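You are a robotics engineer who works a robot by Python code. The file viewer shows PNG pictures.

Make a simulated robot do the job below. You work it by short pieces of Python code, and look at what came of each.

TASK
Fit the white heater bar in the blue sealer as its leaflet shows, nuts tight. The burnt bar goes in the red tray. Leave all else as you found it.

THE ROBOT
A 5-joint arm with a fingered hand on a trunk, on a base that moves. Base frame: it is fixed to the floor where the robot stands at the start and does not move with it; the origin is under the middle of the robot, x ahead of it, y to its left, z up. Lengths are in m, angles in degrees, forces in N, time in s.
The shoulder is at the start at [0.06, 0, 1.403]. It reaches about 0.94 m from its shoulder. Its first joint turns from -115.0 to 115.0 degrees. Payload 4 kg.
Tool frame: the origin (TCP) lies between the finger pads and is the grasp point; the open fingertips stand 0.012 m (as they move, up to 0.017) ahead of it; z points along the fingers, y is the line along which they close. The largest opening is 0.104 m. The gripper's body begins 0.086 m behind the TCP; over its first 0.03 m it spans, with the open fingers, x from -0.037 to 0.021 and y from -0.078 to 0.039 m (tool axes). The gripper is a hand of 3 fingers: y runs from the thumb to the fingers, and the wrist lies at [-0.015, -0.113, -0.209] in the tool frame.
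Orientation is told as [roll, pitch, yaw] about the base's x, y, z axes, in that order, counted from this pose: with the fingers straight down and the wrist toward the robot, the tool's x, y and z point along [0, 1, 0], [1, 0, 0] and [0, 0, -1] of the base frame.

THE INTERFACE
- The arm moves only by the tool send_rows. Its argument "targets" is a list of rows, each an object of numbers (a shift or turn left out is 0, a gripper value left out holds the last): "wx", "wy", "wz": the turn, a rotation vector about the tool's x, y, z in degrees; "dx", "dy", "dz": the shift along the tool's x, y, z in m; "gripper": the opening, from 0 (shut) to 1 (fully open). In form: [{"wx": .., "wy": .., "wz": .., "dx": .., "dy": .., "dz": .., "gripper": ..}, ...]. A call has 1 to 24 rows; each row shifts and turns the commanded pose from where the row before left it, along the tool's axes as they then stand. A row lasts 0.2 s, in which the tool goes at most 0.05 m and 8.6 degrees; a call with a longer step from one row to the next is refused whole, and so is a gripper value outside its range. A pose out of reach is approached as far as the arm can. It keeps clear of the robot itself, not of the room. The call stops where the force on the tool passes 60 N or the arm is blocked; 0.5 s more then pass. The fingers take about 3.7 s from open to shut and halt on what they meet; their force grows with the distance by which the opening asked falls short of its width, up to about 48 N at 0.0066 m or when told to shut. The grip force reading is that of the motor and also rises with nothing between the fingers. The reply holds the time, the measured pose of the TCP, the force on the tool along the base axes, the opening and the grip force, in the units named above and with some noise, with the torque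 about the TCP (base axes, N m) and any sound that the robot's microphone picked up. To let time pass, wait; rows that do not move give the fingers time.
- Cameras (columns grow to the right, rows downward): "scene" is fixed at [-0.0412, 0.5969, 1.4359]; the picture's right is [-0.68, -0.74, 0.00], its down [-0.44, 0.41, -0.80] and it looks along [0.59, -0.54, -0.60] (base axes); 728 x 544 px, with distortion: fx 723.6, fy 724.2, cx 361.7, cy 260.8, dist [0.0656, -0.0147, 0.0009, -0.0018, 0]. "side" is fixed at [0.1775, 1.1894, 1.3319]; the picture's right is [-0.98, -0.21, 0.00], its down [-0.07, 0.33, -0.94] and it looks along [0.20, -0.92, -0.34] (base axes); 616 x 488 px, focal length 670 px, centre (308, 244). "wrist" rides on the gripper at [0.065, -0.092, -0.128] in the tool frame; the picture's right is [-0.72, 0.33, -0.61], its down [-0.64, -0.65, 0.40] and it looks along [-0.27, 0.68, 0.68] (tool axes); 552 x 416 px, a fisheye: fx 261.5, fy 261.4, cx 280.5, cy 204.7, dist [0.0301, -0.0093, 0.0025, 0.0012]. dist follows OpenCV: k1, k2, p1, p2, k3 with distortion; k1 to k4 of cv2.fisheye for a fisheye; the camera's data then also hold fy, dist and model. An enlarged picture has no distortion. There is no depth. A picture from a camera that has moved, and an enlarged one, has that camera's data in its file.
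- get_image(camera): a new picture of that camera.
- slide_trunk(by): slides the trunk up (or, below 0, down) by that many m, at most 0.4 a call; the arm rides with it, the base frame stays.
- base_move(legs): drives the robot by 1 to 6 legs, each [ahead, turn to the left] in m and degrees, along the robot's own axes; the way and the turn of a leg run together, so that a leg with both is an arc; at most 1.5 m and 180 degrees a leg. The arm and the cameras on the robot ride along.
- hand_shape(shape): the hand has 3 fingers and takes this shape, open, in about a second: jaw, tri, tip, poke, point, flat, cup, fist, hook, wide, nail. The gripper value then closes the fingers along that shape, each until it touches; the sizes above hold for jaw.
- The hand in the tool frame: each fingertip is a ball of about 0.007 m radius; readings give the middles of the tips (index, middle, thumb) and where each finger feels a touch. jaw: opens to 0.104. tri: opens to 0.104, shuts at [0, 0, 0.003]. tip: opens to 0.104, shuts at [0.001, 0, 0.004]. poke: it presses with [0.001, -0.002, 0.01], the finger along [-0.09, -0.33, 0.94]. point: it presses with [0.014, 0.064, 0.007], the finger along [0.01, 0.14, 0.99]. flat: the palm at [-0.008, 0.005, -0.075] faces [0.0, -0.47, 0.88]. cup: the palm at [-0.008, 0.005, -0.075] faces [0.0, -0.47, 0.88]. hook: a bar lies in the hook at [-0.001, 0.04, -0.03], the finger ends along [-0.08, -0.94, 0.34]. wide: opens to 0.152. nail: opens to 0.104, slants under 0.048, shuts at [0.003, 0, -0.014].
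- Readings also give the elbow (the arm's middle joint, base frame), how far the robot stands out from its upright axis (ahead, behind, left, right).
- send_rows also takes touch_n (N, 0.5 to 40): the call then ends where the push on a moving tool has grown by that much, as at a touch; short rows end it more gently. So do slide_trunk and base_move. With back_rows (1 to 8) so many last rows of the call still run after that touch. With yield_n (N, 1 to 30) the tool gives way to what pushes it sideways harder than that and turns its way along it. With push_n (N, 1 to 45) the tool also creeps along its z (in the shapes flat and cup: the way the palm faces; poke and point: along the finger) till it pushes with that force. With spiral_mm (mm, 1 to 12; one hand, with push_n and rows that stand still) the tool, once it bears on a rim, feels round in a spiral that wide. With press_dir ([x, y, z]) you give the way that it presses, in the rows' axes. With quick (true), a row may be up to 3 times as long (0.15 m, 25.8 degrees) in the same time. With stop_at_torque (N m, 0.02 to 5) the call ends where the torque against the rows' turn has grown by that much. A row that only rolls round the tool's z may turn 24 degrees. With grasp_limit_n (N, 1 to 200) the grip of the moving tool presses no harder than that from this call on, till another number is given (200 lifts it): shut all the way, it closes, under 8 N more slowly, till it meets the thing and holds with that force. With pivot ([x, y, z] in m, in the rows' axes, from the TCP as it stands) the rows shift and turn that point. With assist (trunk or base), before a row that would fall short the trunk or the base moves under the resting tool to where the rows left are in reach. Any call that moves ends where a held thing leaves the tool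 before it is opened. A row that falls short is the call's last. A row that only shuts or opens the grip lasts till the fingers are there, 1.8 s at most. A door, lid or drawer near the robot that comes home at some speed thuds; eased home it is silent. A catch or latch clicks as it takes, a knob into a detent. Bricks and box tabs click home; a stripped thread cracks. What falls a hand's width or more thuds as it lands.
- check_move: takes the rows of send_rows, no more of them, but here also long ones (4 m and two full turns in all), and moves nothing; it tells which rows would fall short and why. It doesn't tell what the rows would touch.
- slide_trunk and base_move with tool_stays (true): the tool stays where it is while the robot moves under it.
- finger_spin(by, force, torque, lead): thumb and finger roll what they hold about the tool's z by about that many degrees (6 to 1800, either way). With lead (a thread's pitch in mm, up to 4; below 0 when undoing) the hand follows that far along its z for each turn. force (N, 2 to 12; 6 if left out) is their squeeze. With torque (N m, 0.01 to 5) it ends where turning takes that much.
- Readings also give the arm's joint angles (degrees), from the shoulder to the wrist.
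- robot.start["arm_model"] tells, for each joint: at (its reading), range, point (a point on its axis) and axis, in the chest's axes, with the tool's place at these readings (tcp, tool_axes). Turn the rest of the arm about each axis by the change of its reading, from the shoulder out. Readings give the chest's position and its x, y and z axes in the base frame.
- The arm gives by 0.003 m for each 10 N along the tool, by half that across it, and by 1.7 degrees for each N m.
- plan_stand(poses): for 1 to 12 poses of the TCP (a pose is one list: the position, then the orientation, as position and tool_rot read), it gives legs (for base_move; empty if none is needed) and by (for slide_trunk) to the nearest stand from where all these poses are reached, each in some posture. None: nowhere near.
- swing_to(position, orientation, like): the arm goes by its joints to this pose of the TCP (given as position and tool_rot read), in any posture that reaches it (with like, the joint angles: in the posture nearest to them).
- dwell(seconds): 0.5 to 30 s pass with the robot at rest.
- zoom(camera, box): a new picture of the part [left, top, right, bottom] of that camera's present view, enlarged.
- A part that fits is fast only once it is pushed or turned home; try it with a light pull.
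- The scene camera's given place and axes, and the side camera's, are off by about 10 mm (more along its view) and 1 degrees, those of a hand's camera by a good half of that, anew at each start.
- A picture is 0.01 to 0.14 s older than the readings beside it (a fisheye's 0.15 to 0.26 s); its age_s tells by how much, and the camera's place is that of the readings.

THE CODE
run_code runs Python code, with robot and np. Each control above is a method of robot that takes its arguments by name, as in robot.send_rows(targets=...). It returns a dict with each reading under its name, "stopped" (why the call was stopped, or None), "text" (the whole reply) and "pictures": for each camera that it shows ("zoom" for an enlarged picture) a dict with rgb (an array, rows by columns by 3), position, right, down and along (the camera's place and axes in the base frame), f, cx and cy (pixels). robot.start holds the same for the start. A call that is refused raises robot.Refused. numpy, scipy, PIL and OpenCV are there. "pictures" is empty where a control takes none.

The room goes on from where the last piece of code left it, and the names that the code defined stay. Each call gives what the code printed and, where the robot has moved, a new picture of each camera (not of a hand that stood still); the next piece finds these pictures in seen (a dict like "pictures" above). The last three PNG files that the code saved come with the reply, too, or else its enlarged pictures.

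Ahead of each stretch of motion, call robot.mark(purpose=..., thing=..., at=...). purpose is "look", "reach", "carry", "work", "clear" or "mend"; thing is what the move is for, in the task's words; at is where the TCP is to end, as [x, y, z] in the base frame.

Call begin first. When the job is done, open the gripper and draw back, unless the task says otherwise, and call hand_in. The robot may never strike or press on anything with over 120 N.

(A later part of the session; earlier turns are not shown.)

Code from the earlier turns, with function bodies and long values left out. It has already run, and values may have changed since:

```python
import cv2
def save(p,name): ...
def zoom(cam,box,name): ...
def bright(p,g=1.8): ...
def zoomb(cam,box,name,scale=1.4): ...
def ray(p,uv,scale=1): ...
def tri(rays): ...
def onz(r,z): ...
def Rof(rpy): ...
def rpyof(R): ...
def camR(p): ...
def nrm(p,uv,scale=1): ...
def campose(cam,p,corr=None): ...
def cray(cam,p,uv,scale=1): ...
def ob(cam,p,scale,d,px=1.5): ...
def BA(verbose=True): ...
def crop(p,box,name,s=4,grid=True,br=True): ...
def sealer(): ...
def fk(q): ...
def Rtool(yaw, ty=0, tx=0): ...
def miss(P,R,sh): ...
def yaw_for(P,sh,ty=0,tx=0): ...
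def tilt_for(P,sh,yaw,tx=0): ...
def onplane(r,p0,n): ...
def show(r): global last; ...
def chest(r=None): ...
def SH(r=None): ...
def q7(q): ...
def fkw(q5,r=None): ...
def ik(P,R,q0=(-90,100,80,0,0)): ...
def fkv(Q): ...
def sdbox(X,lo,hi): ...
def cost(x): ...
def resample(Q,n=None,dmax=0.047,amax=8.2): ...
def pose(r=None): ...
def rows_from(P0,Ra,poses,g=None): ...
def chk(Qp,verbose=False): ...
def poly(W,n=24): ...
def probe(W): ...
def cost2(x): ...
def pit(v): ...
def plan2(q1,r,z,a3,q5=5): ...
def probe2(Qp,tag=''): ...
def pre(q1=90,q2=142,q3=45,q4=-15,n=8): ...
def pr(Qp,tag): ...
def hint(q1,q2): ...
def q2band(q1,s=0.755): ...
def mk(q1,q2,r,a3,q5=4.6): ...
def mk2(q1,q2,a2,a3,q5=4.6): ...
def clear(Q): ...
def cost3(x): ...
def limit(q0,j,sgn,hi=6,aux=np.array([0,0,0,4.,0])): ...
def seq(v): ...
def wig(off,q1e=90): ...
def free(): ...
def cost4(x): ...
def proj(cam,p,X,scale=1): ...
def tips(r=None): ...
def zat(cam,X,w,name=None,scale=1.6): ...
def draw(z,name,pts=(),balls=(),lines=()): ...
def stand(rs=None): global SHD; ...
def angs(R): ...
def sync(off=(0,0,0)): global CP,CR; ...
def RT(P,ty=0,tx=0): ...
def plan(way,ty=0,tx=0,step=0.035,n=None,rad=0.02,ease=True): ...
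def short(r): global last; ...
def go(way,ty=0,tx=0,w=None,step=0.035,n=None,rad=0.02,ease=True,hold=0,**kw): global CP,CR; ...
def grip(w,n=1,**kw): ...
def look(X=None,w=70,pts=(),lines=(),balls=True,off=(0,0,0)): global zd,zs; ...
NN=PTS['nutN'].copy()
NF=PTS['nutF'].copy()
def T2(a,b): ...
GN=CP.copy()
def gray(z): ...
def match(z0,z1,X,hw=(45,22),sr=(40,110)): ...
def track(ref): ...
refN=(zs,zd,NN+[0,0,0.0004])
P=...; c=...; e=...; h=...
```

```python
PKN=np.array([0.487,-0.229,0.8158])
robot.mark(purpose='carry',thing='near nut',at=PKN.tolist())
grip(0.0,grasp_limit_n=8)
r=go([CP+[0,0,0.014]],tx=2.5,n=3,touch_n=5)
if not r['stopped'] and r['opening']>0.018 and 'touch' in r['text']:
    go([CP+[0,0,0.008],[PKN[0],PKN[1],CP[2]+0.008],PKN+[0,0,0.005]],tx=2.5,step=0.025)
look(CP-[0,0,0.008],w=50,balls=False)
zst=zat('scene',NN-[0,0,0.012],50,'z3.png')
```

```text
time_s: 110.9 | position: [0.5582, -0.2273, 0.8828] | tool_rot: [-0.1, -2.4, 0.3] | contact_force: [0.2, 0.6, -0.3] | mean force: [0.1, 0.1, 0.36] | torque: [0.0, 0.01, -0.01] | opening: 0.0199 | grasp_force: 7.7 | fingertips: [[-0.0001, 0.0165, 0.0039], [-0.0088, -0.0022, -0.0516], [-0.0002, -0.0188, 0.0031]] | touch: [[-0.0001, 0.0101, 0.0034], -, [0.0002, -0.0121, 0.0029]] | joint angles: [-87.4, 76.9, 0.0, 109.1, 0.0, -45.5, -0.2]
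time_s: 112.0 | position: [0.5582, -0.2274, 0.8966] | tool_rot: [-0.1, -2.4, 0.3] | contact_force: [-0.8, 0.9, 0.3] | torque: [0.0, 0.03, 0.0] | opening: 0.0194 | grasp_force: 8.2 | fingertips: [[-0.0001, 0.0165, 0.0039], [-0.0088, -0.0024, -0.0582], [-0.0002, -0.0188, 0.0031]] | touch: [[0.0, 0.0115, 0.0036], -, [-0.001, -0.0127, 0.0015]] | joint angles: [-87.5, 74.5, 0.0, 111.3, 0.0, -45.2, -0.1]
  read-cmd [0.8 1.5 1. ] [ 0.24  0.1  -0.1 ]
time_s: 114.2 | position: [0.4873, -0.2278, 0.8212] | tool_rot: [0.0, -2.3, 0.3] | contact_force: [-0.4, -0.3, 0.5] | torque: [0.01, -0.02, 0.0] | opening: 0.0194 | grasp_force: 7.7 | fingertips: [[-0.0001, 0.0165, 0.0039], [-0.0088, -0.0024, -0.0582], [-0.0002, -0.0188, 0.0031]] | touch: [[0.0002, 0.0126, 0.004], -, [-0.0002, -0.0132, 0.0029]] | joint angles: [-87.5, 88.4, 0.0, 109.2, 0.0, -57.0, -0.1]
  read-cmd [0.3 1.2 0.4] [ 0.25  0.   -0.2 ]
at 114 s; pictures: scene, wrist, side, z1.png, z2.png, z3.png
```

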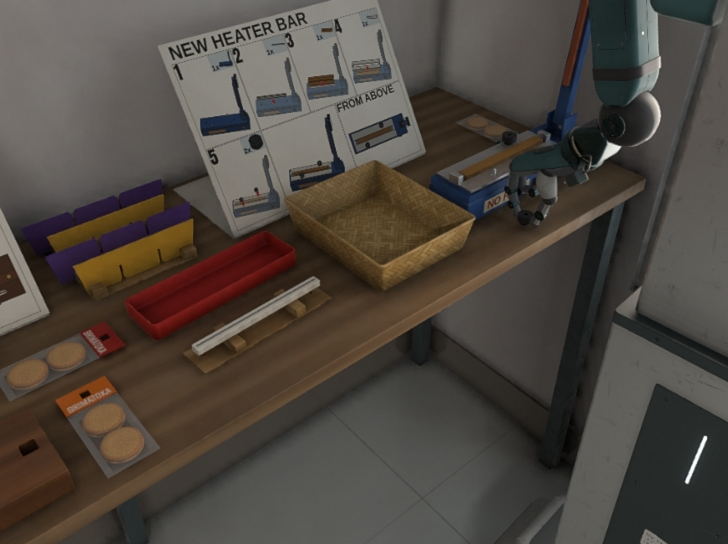

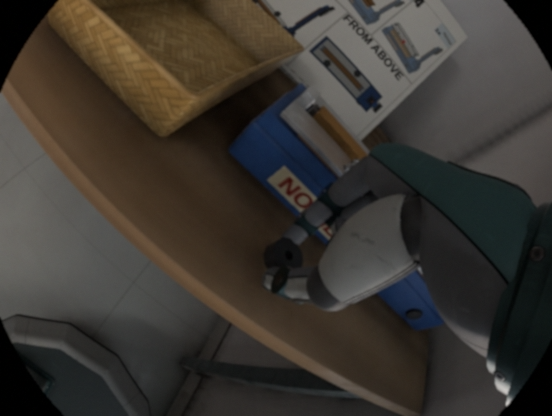

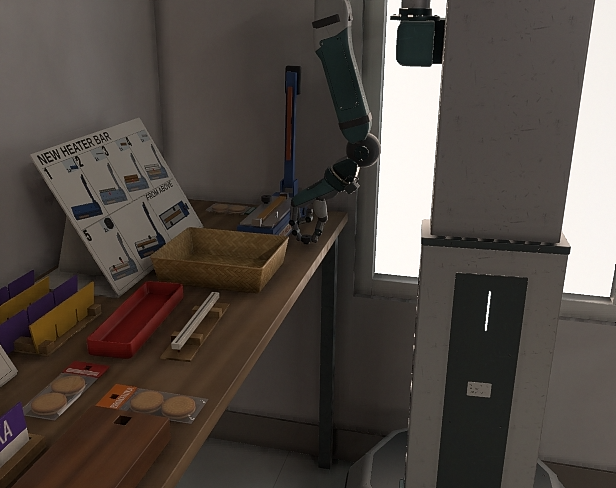

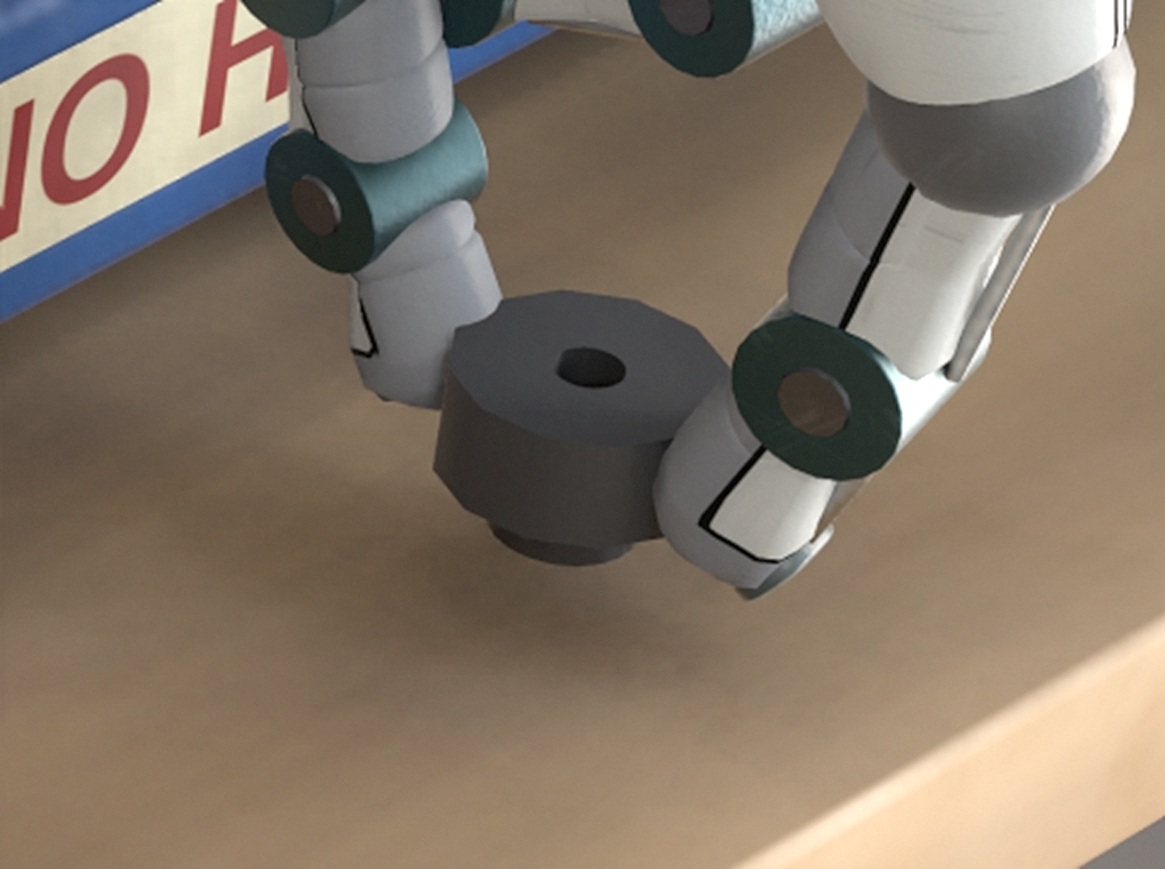

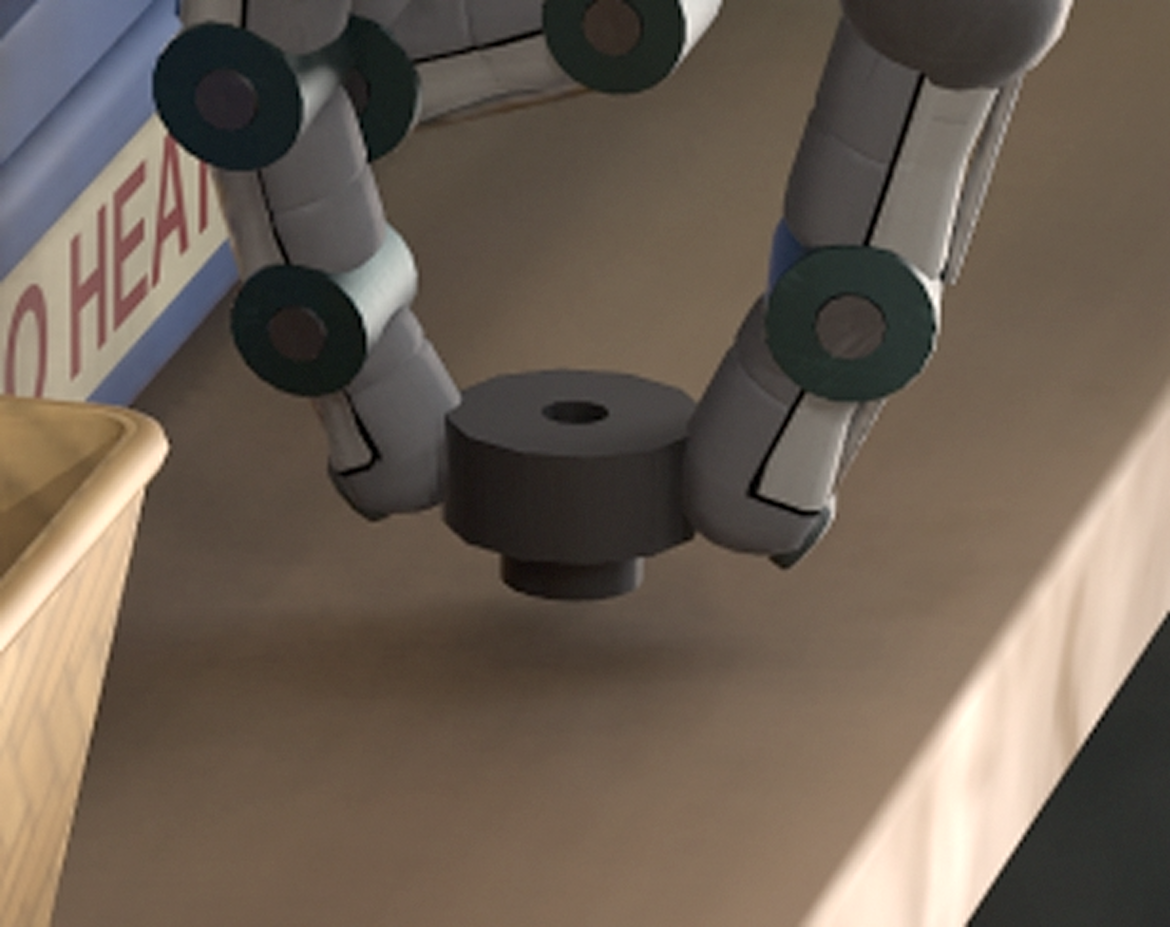

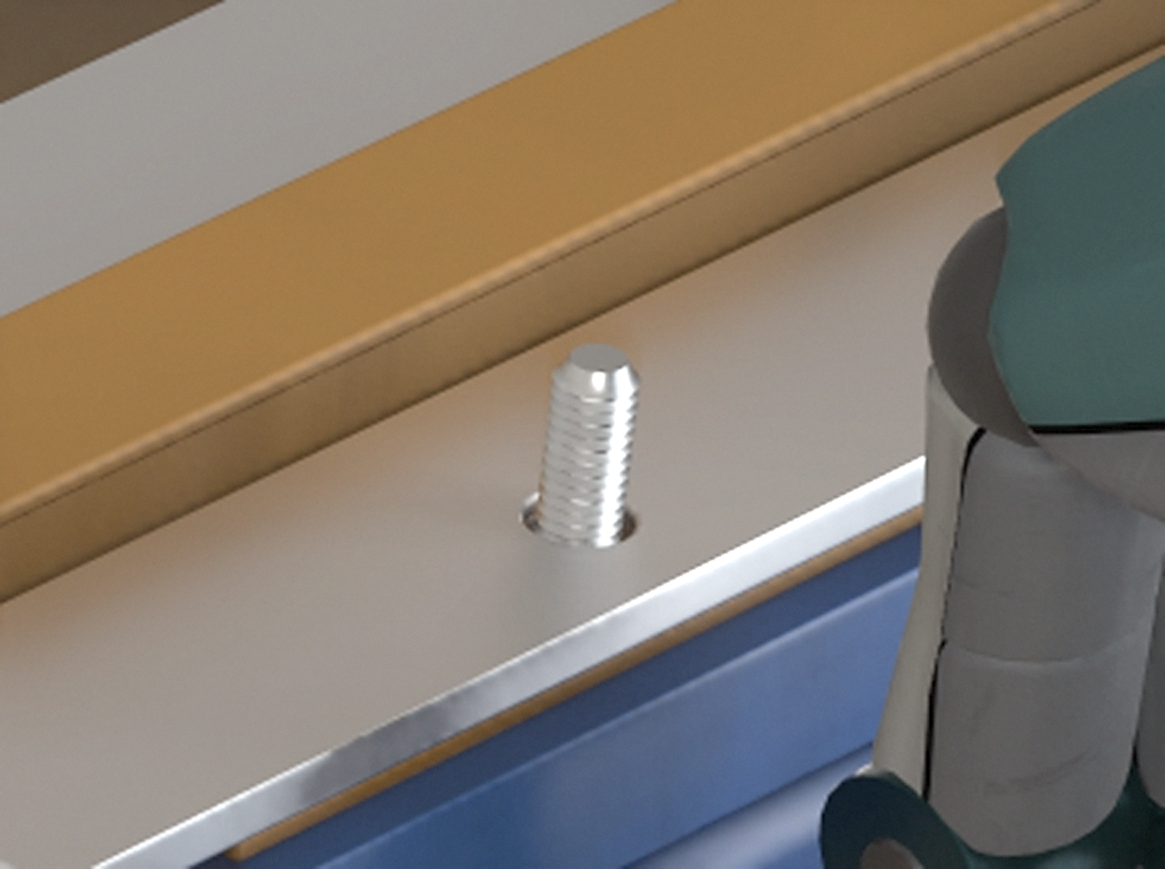

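```python
DOFF=pose()[0]-CP
def go(way,ty=0,tx=0,w=None,step=0.035,n=None,rad=0.02,ease=True,hold=0,**kw):
    global CP,CR,DOFF
    PS=plan(way,ty,tx,step,n,rad,ease); PS+=PS[-1:]*hold
    r=short(robot.send_rows(targets=rows_from(CP,CR,PS,None if w is None else w/0.104),**kw))
    if r['stopped'] or 'short' in r['text'] or 'push_n' in kw or 'yield_n' in kw or np.linalg.norm(pose()[0]-DOFF-PS[-1][0])>0.004: sync(-DOFF); print('  (synced)',r['stopped'],CP)
    else:
        CP,CR=PS[-1]; print('  read-cmd',((pose()[0]-CP)*1000).round(1),(np.array(angs(pose()[1]))-angs(CR)).round(2))
        if np.linalg.norm(r['contact_force'])<2.5: DOFF=pose()[0]-CP
    return r
top=T2((591,367),(575,411))[0]; print(top,top-CP,NN+[0,0,0.003]-GN)
go([CP-[0,0,0.0065]],tx=2.5,n=5,touch_n=2.5,ease=False)
look(top,w=50,balls=False)
```

```text
[ 0.4877 -0.2263  0.822 ] [0.0007 0.0027 0.0012] [0.0005 0.0029 0.0012]
time_s: 115.5 | position: [0.4875, -0.2277, 0.8145] | tool_rot: [-0.1, -2.4, 0.2] | contact_force: [0.6, 0.0, 0.6] | torque: [0.0, -0.01, 0.0] | opening: 0.0195 | grasp_force: 8.6 | fingertips: [[-0.0001, 0.0165, 0.0039], [-0.0088, -0.0024, -0.0582], [-0.0002, -0.0188, 0.0031]] | touch: [[-0.0001, 0.0119, 0.0038], -, [-0.0003, -0.0128, 0.0028]] | joint angles: [-87.4, 89.4, 0.0, 108.2, 0.0, -57.0, -0.2]
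  read-cmd [0.5 1.3 0.2] [ 0.15  0.1  -0.1 ]
at 115 s; pictures: scene, wrist, side, z1.png, z2.png
```

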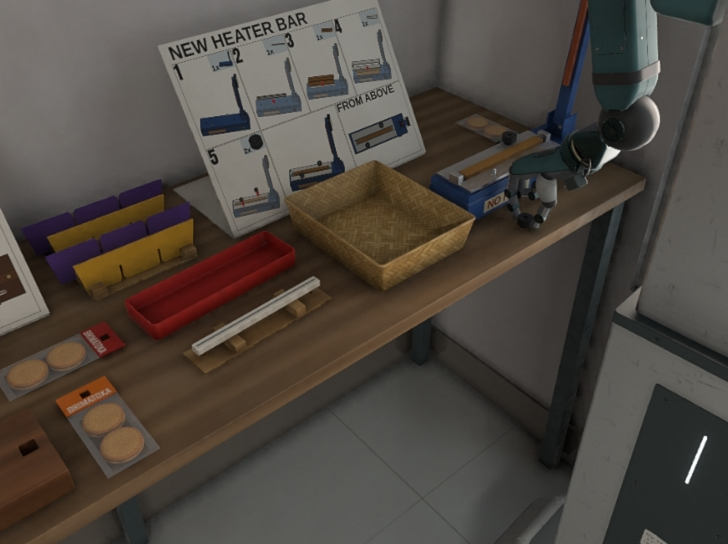

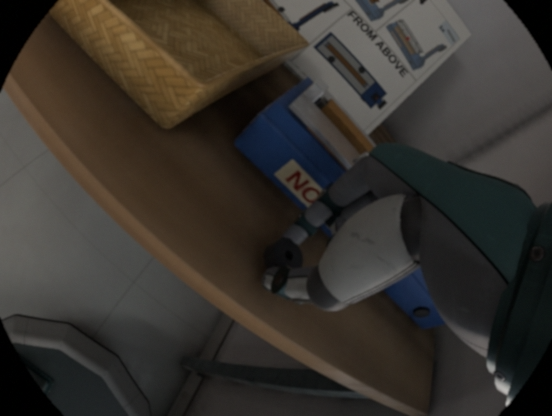

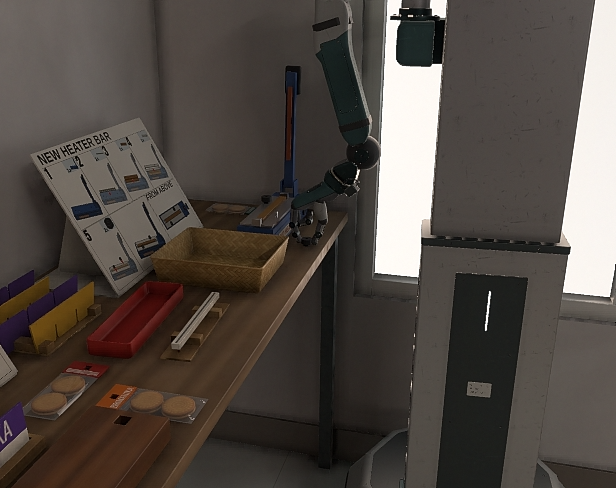

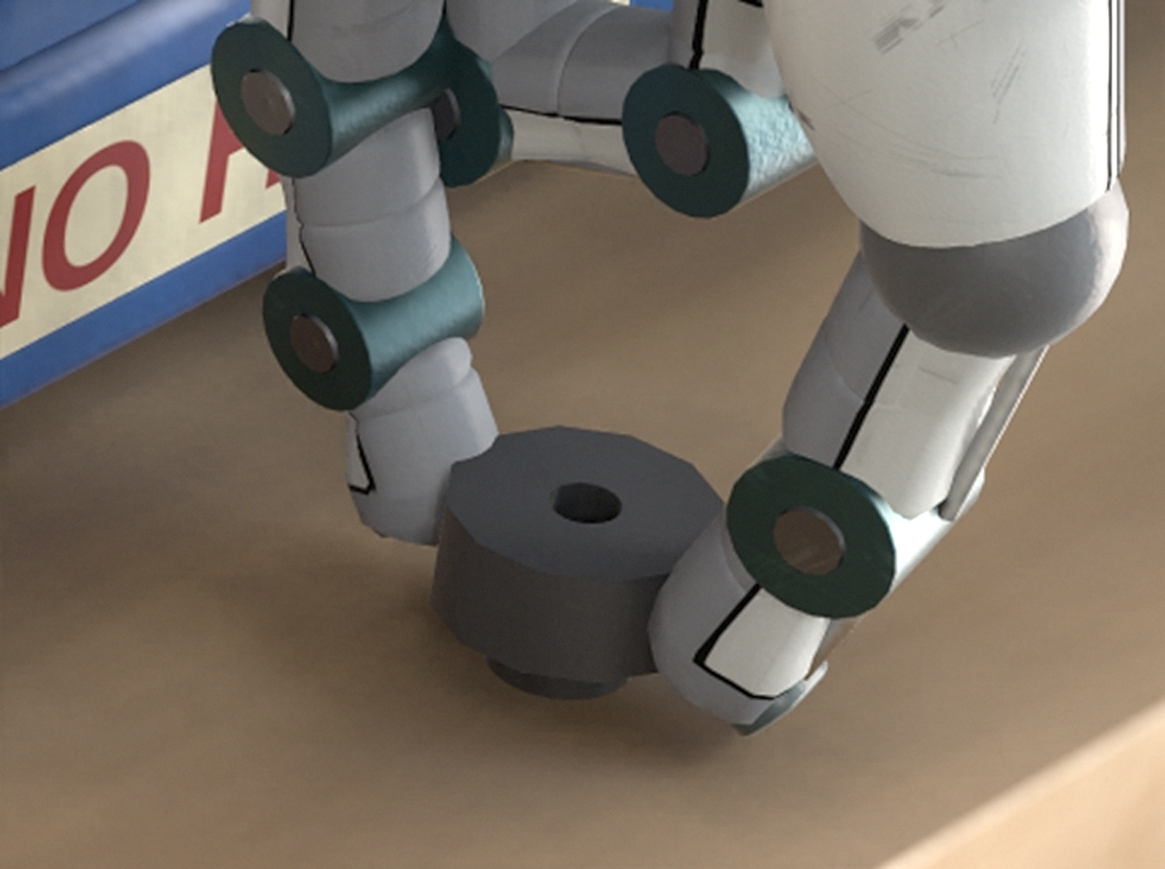

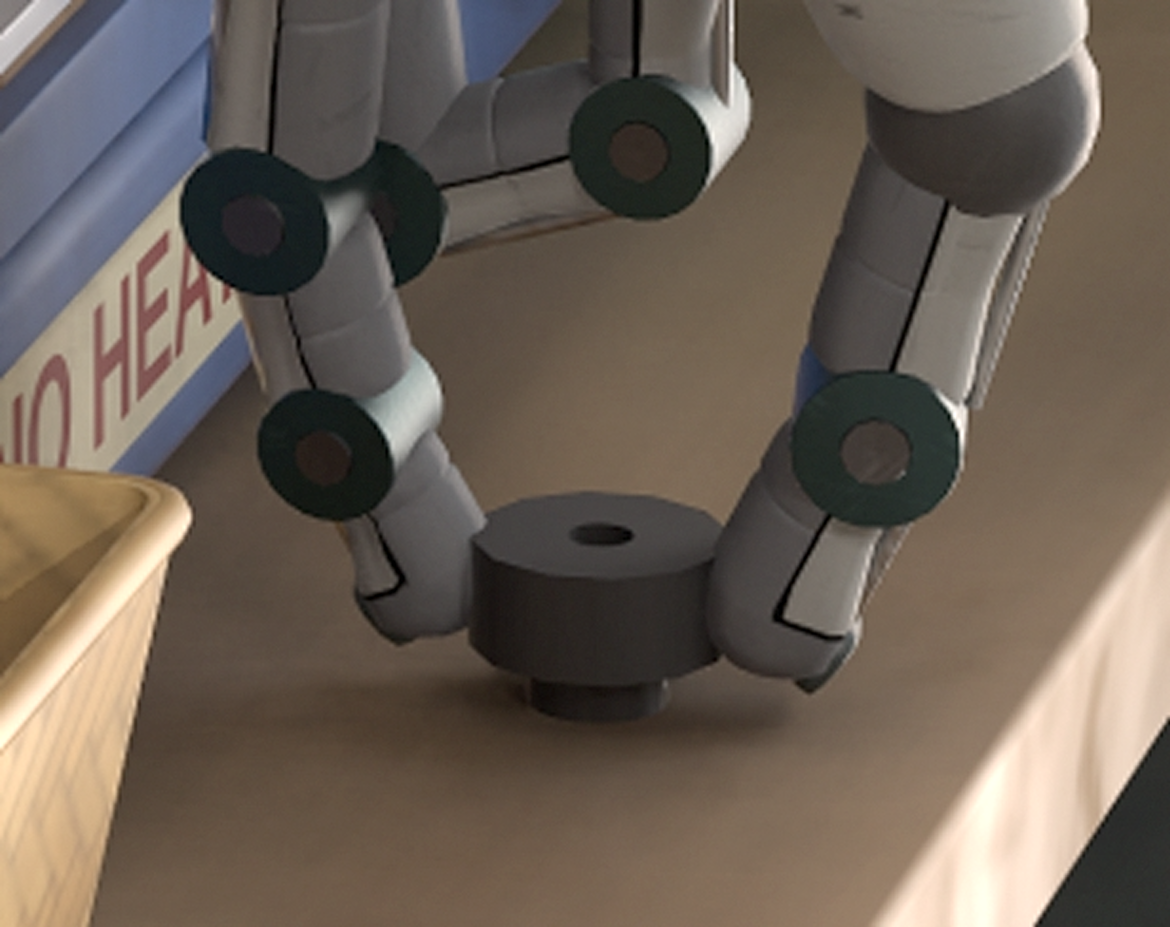

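```python
print(T2((587,502),(602,534))[0])
go([CP-[0,0,0.002]],tx=2.5,n=3,touch_n=2.5,ease=False)
PKN=CP.copy()
robot.mark(purpose='clear',thing='near nut',at=(CP+[0,0,0.08]).tolist())
grip(0.033)
GF=GN+(NF-NN)+[-0.0005,0,0.0005]
robot.mark(purpose='reach',thing='far nut of the blue sealer',at=GF.tolist())
go([[CP[0],CP[1],0.915],[GF[0],GF[1],0.915],GF+[0,0,0.0135]],tx=0,rad=0.025)
look(NF,w=50,pts=[NF],off=(0.0005,0.0015,-0.001))
zn=zat('scene',top,70,'z3.png')
```

```text
[ 0.4874 -0.2266  0.8165]
time_s: 116.8 | position: [0.4876, -0.2276, 0.8142] | tool_rot: [-0.1, -2.4, 0.2] | contact_force: [-0.2, 0.5, 2.4] | torque: [-0.01, 0.03, 0.0] | opening: 0.0199 | grasp_force: 8.1 | fingertips: [[-0.0001, 0.0165, 0.0039], [-0.0088, -0.0024, -0.0582], [-0.0002, -0.0188, 0.0031]] | touch: [[0.0, 0.0115, 0.0041], -, [-0.0002, -0.0126, 0.0021]] | joint angles: [-87.4, 89.4, 0.0, 108.1, 0.0, -56.9, -0.2] | stopped in row 3: the force on the tool changed by as much as was asked; the commanded pose now lies on the row's line, as far along as the tool got
  (synced) stopped in row 3: the force on the tool changed by as much as was asked; the commanded pose now lies on the row's line, as far along as the tool got [ 0.4871 -0.2289  0.814 ]
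time_s: 118.1 | position: [0.487, -0.2275, 0.8152] | tool_rot: [-0.1, -2.4, 0.2] | contact_force: [0.2, -0.1, -0.4] | mean force: [-0.08, -0.09, 0.61] | torque: [0.0, -0.01, 0.01] | opening: 0.0332 | grasp_force: 0.1 | fingertips: [[0.0001, 0.0241, 0.004], [-0.0095, -0.0034, -0.0507], [-0.0001, -0.025, 0.0033]] | joint angles: [-87.4, 89.5, 0.0, 108.1, 0.0, -56.9, -0.2]
time_s: 120.7 | position: [0.6102, -0.329, 0.8976] | tool_rot: [0.1, 0.0, -11.1] | contact_force: [0.0, 0.2, 0.7] | torque: [0.01, 0.01, 0.0] | opening: 0.0323 | grasp_force: 0.0 | fingertips: [[0.0001, 0.0232, 0.0041], [-0.0097, -0.0042, -0.0472], [-0.0001, -0.025, 0.0033]] | joint angles: [-76.2, 74.8, 0.0, 100.2, 0.0, -31.9, 0.0]
  read-cmd [1.1 1.2 2. ] [ 0.09 -0.1   0.  ]
at 121 s; pictures: scene, wrist, side, z1.png, z2.png, z3.png
```

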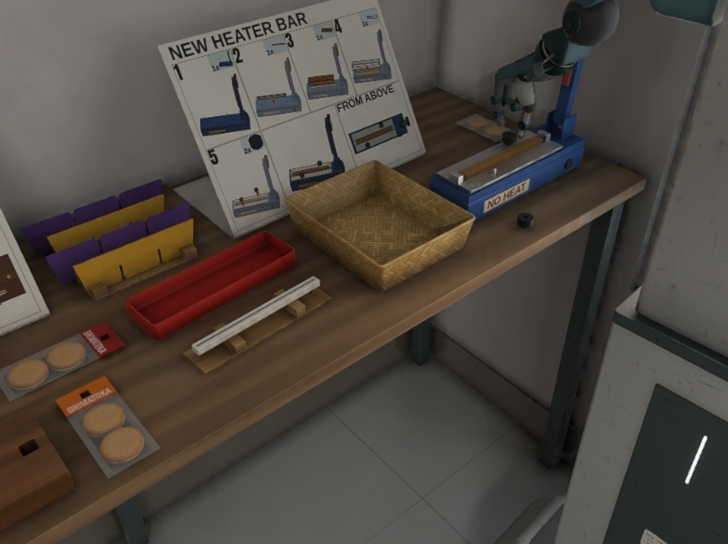

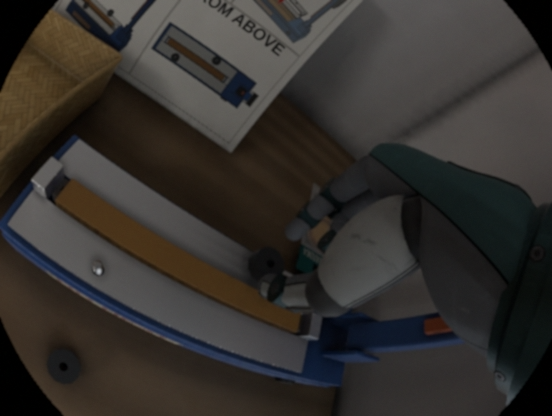

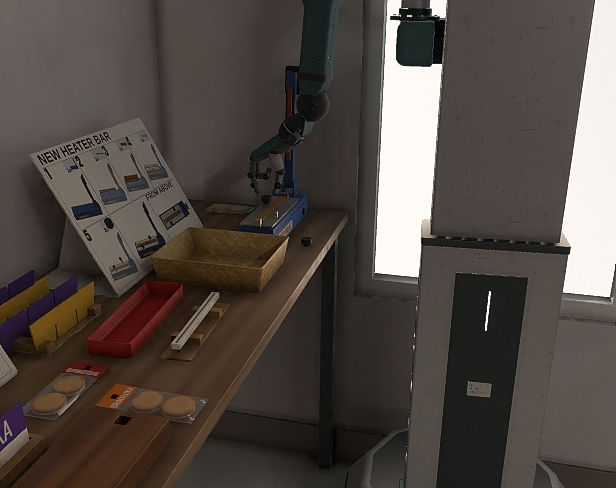

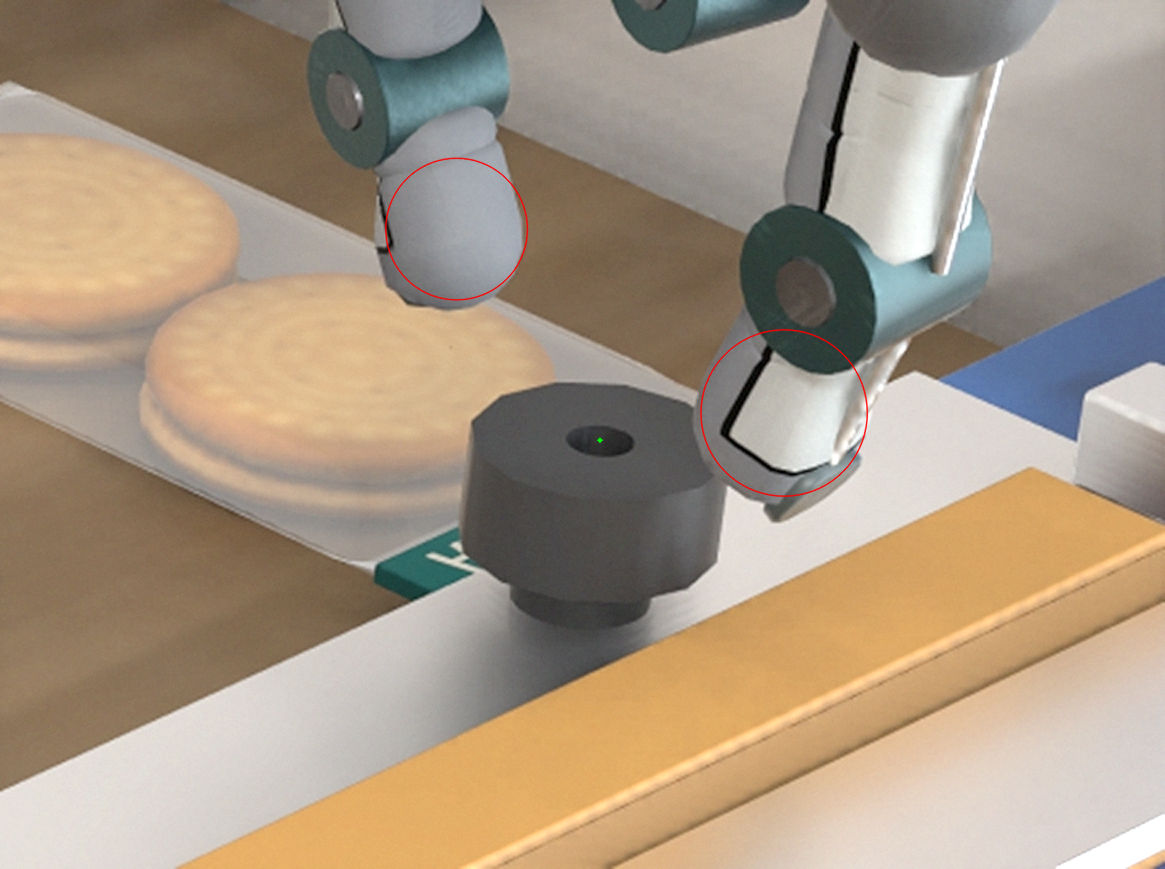

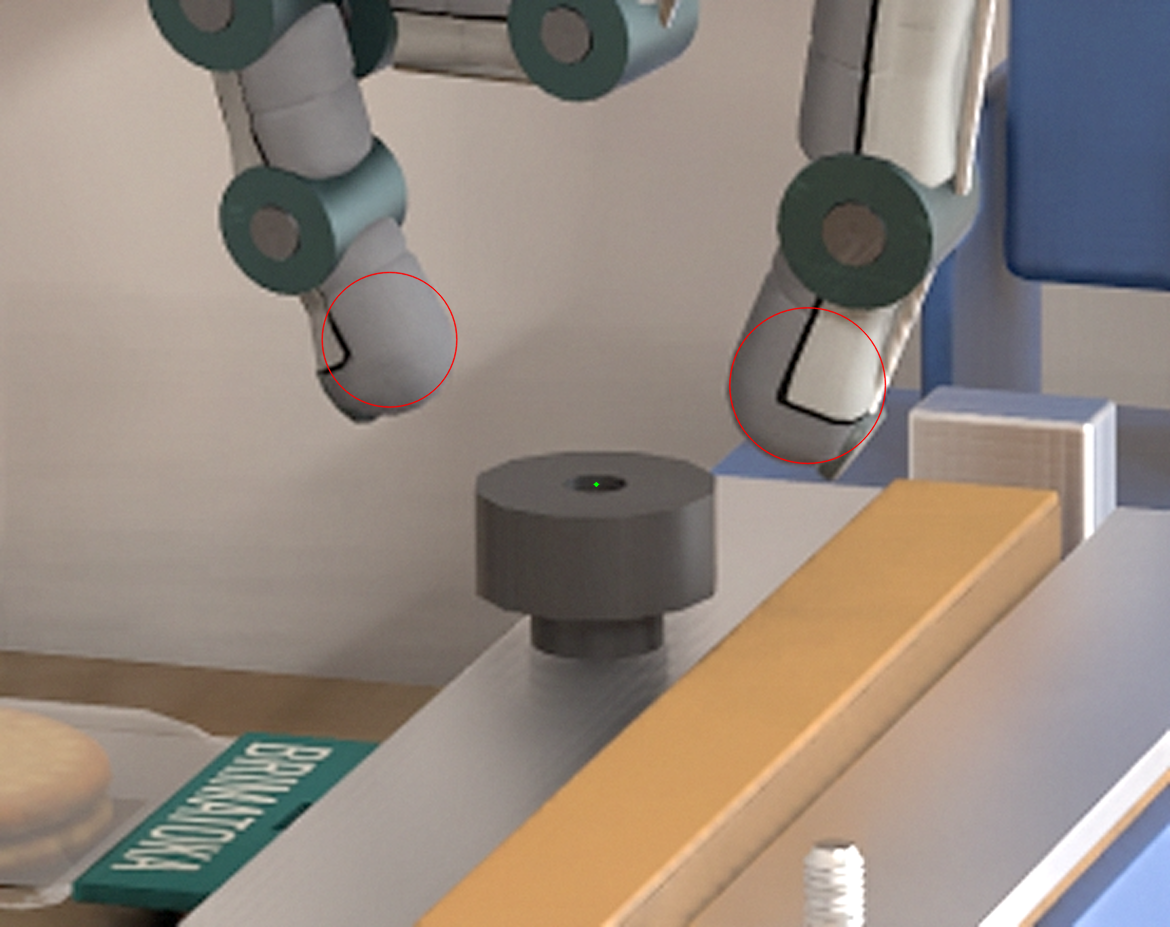

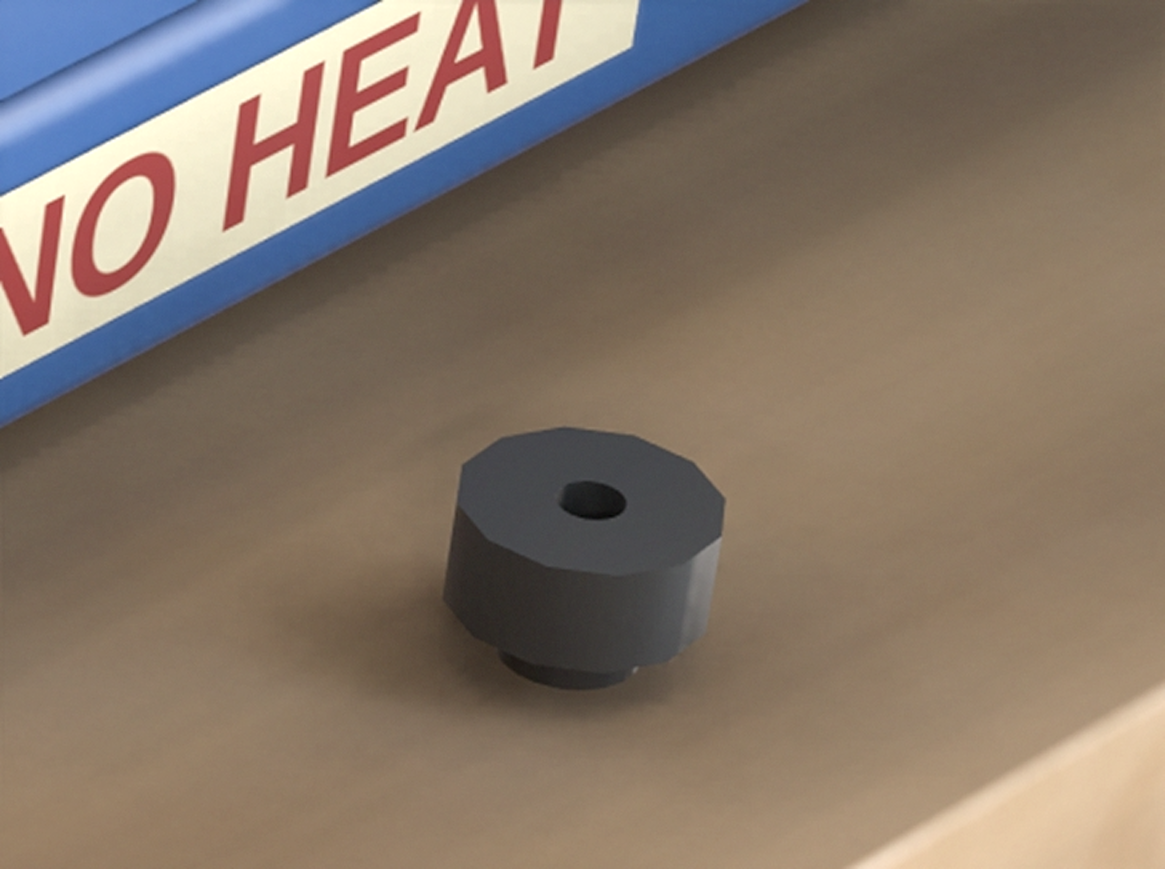

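```python
refF=(zs,zd,NF.copy()); zF0=(zs,zd)
ti=T2((452,238),(388,347))[0]; tt=T2((776,420),(806,386))[0]; print(ti-NF,tt-NF)
m=(ti+tt)/2+0.0005*CR[:,1]; d=NF-m; d[2]=NF[2]-0.0007-tt[2]; print(d)
go([CP+d],n=4,touch_n=3)
GF=CP.copy()
robot.mark(purpose='work',thing='far nut (undo)',at=CP.tolist())
r=short(robot.finger_spin(by=-100,force=10))
look(NF,w=50,pts=[NF],balls=False); P,e,c=track(refF); print((P-NF)*1000,e,c)
```

```text
[ 0.0234 -0.0041  0.0119] [-0.0244  0.0064  0.0137]
[-0.     -0.0011 -0.0144]
time_s: 122.3 | position: [0.6099, -0.3298, 0.8828] | tool_rot: [0.0, 0.0, -11.1] | contact_force: [-0.6, -0.8, 1.9] | torque: [-0.02, 0.05, 0.0] | opening: 0.0326 | grasp_force: 0.2 | fingertips: [[0.0001, 0.0232, 0.0041], [-0.0097, -0.0042, -0.0472], [-0.0001, -0.025, 0.0033]] | touch: [-, -, [0.0042, -0.028, 0.0124]] | joint angles: [-76.1, 77.2, 0.0, 98.0, 0.0, -32.1, -0.1] | stopped in row 4: the force on the tool changed by as much as was asked; the commanded pose now lies on the row's line, as far along as the tool got
  (synced) stopped in row 4: the force on the tool changed by as much as was asked; the commanded pose now lies on the row's line, as far along as the tool got [ 0.6088 -0.331   0.8808]
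time_s: 133.5 | position: [0.6097, -0.3287, 0.8829] | tool_rot: [0.0, 0.0, -11.1] | contact_force: [0.5, -0.2, 0.0] | mean force: [0.92, -0.36, 1.01] | torque: [0.0, 0.0, 0.01] | opening: 0.0274 | grasp_force: 0.0 | fingertips: [[-0.0008, 0.0203, 0.005], [-0.0079, -0.003, -0.051], [0.0012, -0.0233, 0.0031]] | joint angles: [-76.1, 77.2, 0.0, 98.0, 0.0, -32.2, -0.2] | fingers rolled: -99.0 | strokes: 4
[ 0.3031 -0.4677  0.1414] 0.01 0.99
at 133 s; pictures: scene, wrist, side, z1.png, z2.png
```

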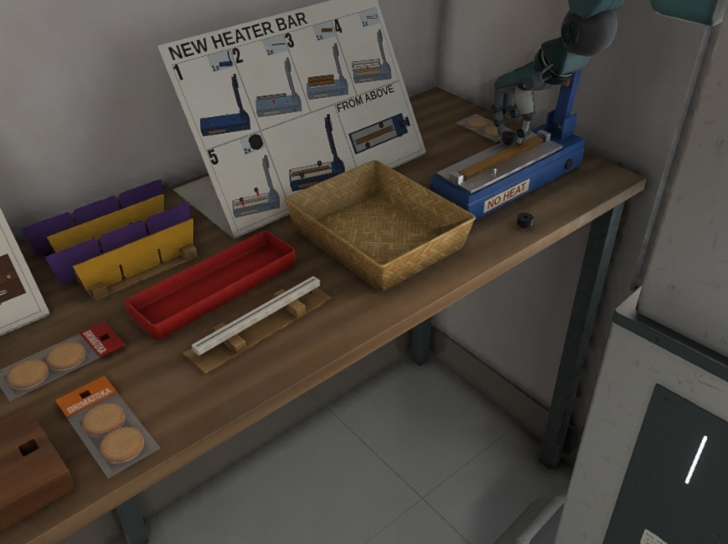

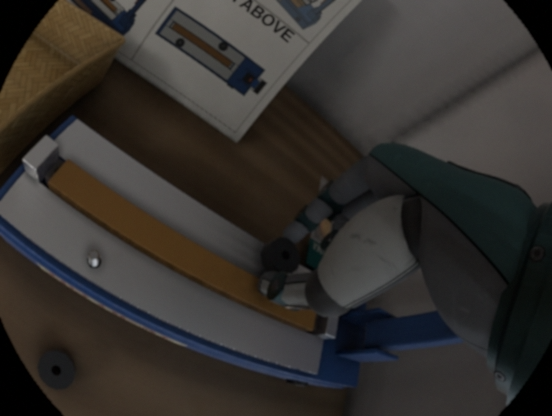

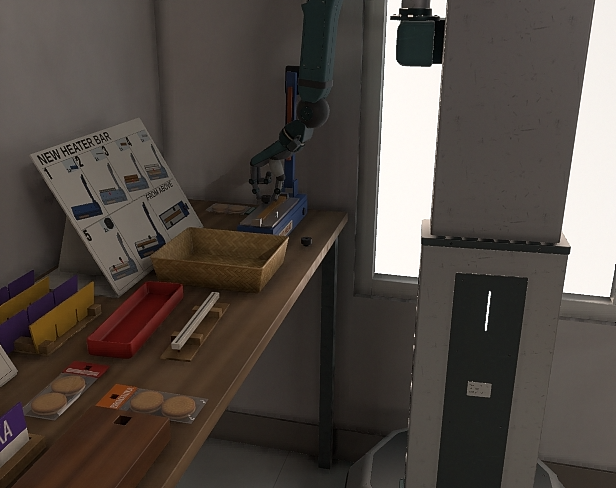

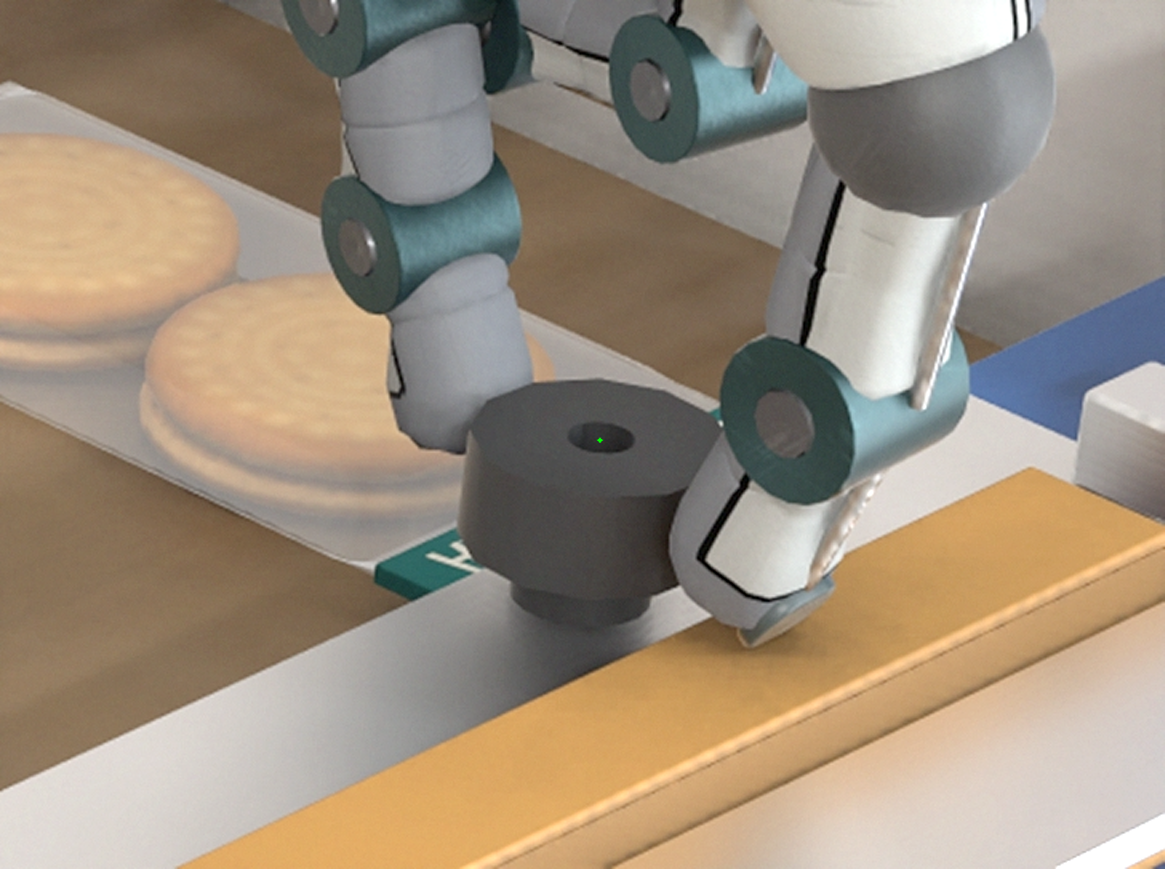

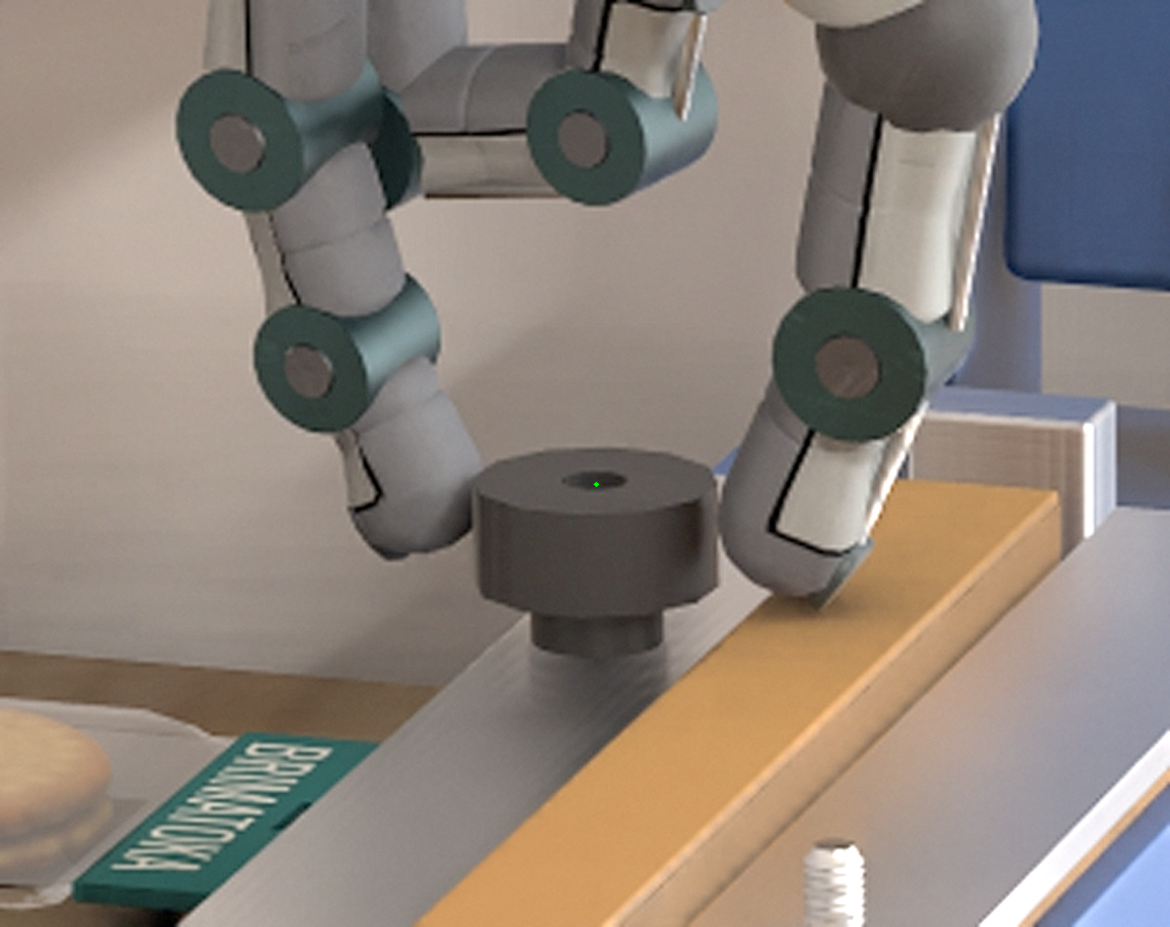

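```python
for by in (-360,-340):
    r=robot.finger_spin(by=by,force=5); last=r
    look(NF,w=50,pts=[NF],balls=False); P,e,c=track(refF); d=(P-NF)*1000
    print(r['time_s'],r['fingers rolled'],r['strokes'],r['stopped'],r.get('sound'),d,e,c)
```

```text
160.1 -357.0 12 it turns too hard, or the strokes slip, at about 0.04 N m None [ 0.1877 -0.3172  1.6338] 0.02 0.99
184.9 -338.0 11 None None [ 0.0062 -0.6737  2.8205] 0.0 0.98
at 185 s; pictures: scene, wrist, side, z1.png, z2.png
```

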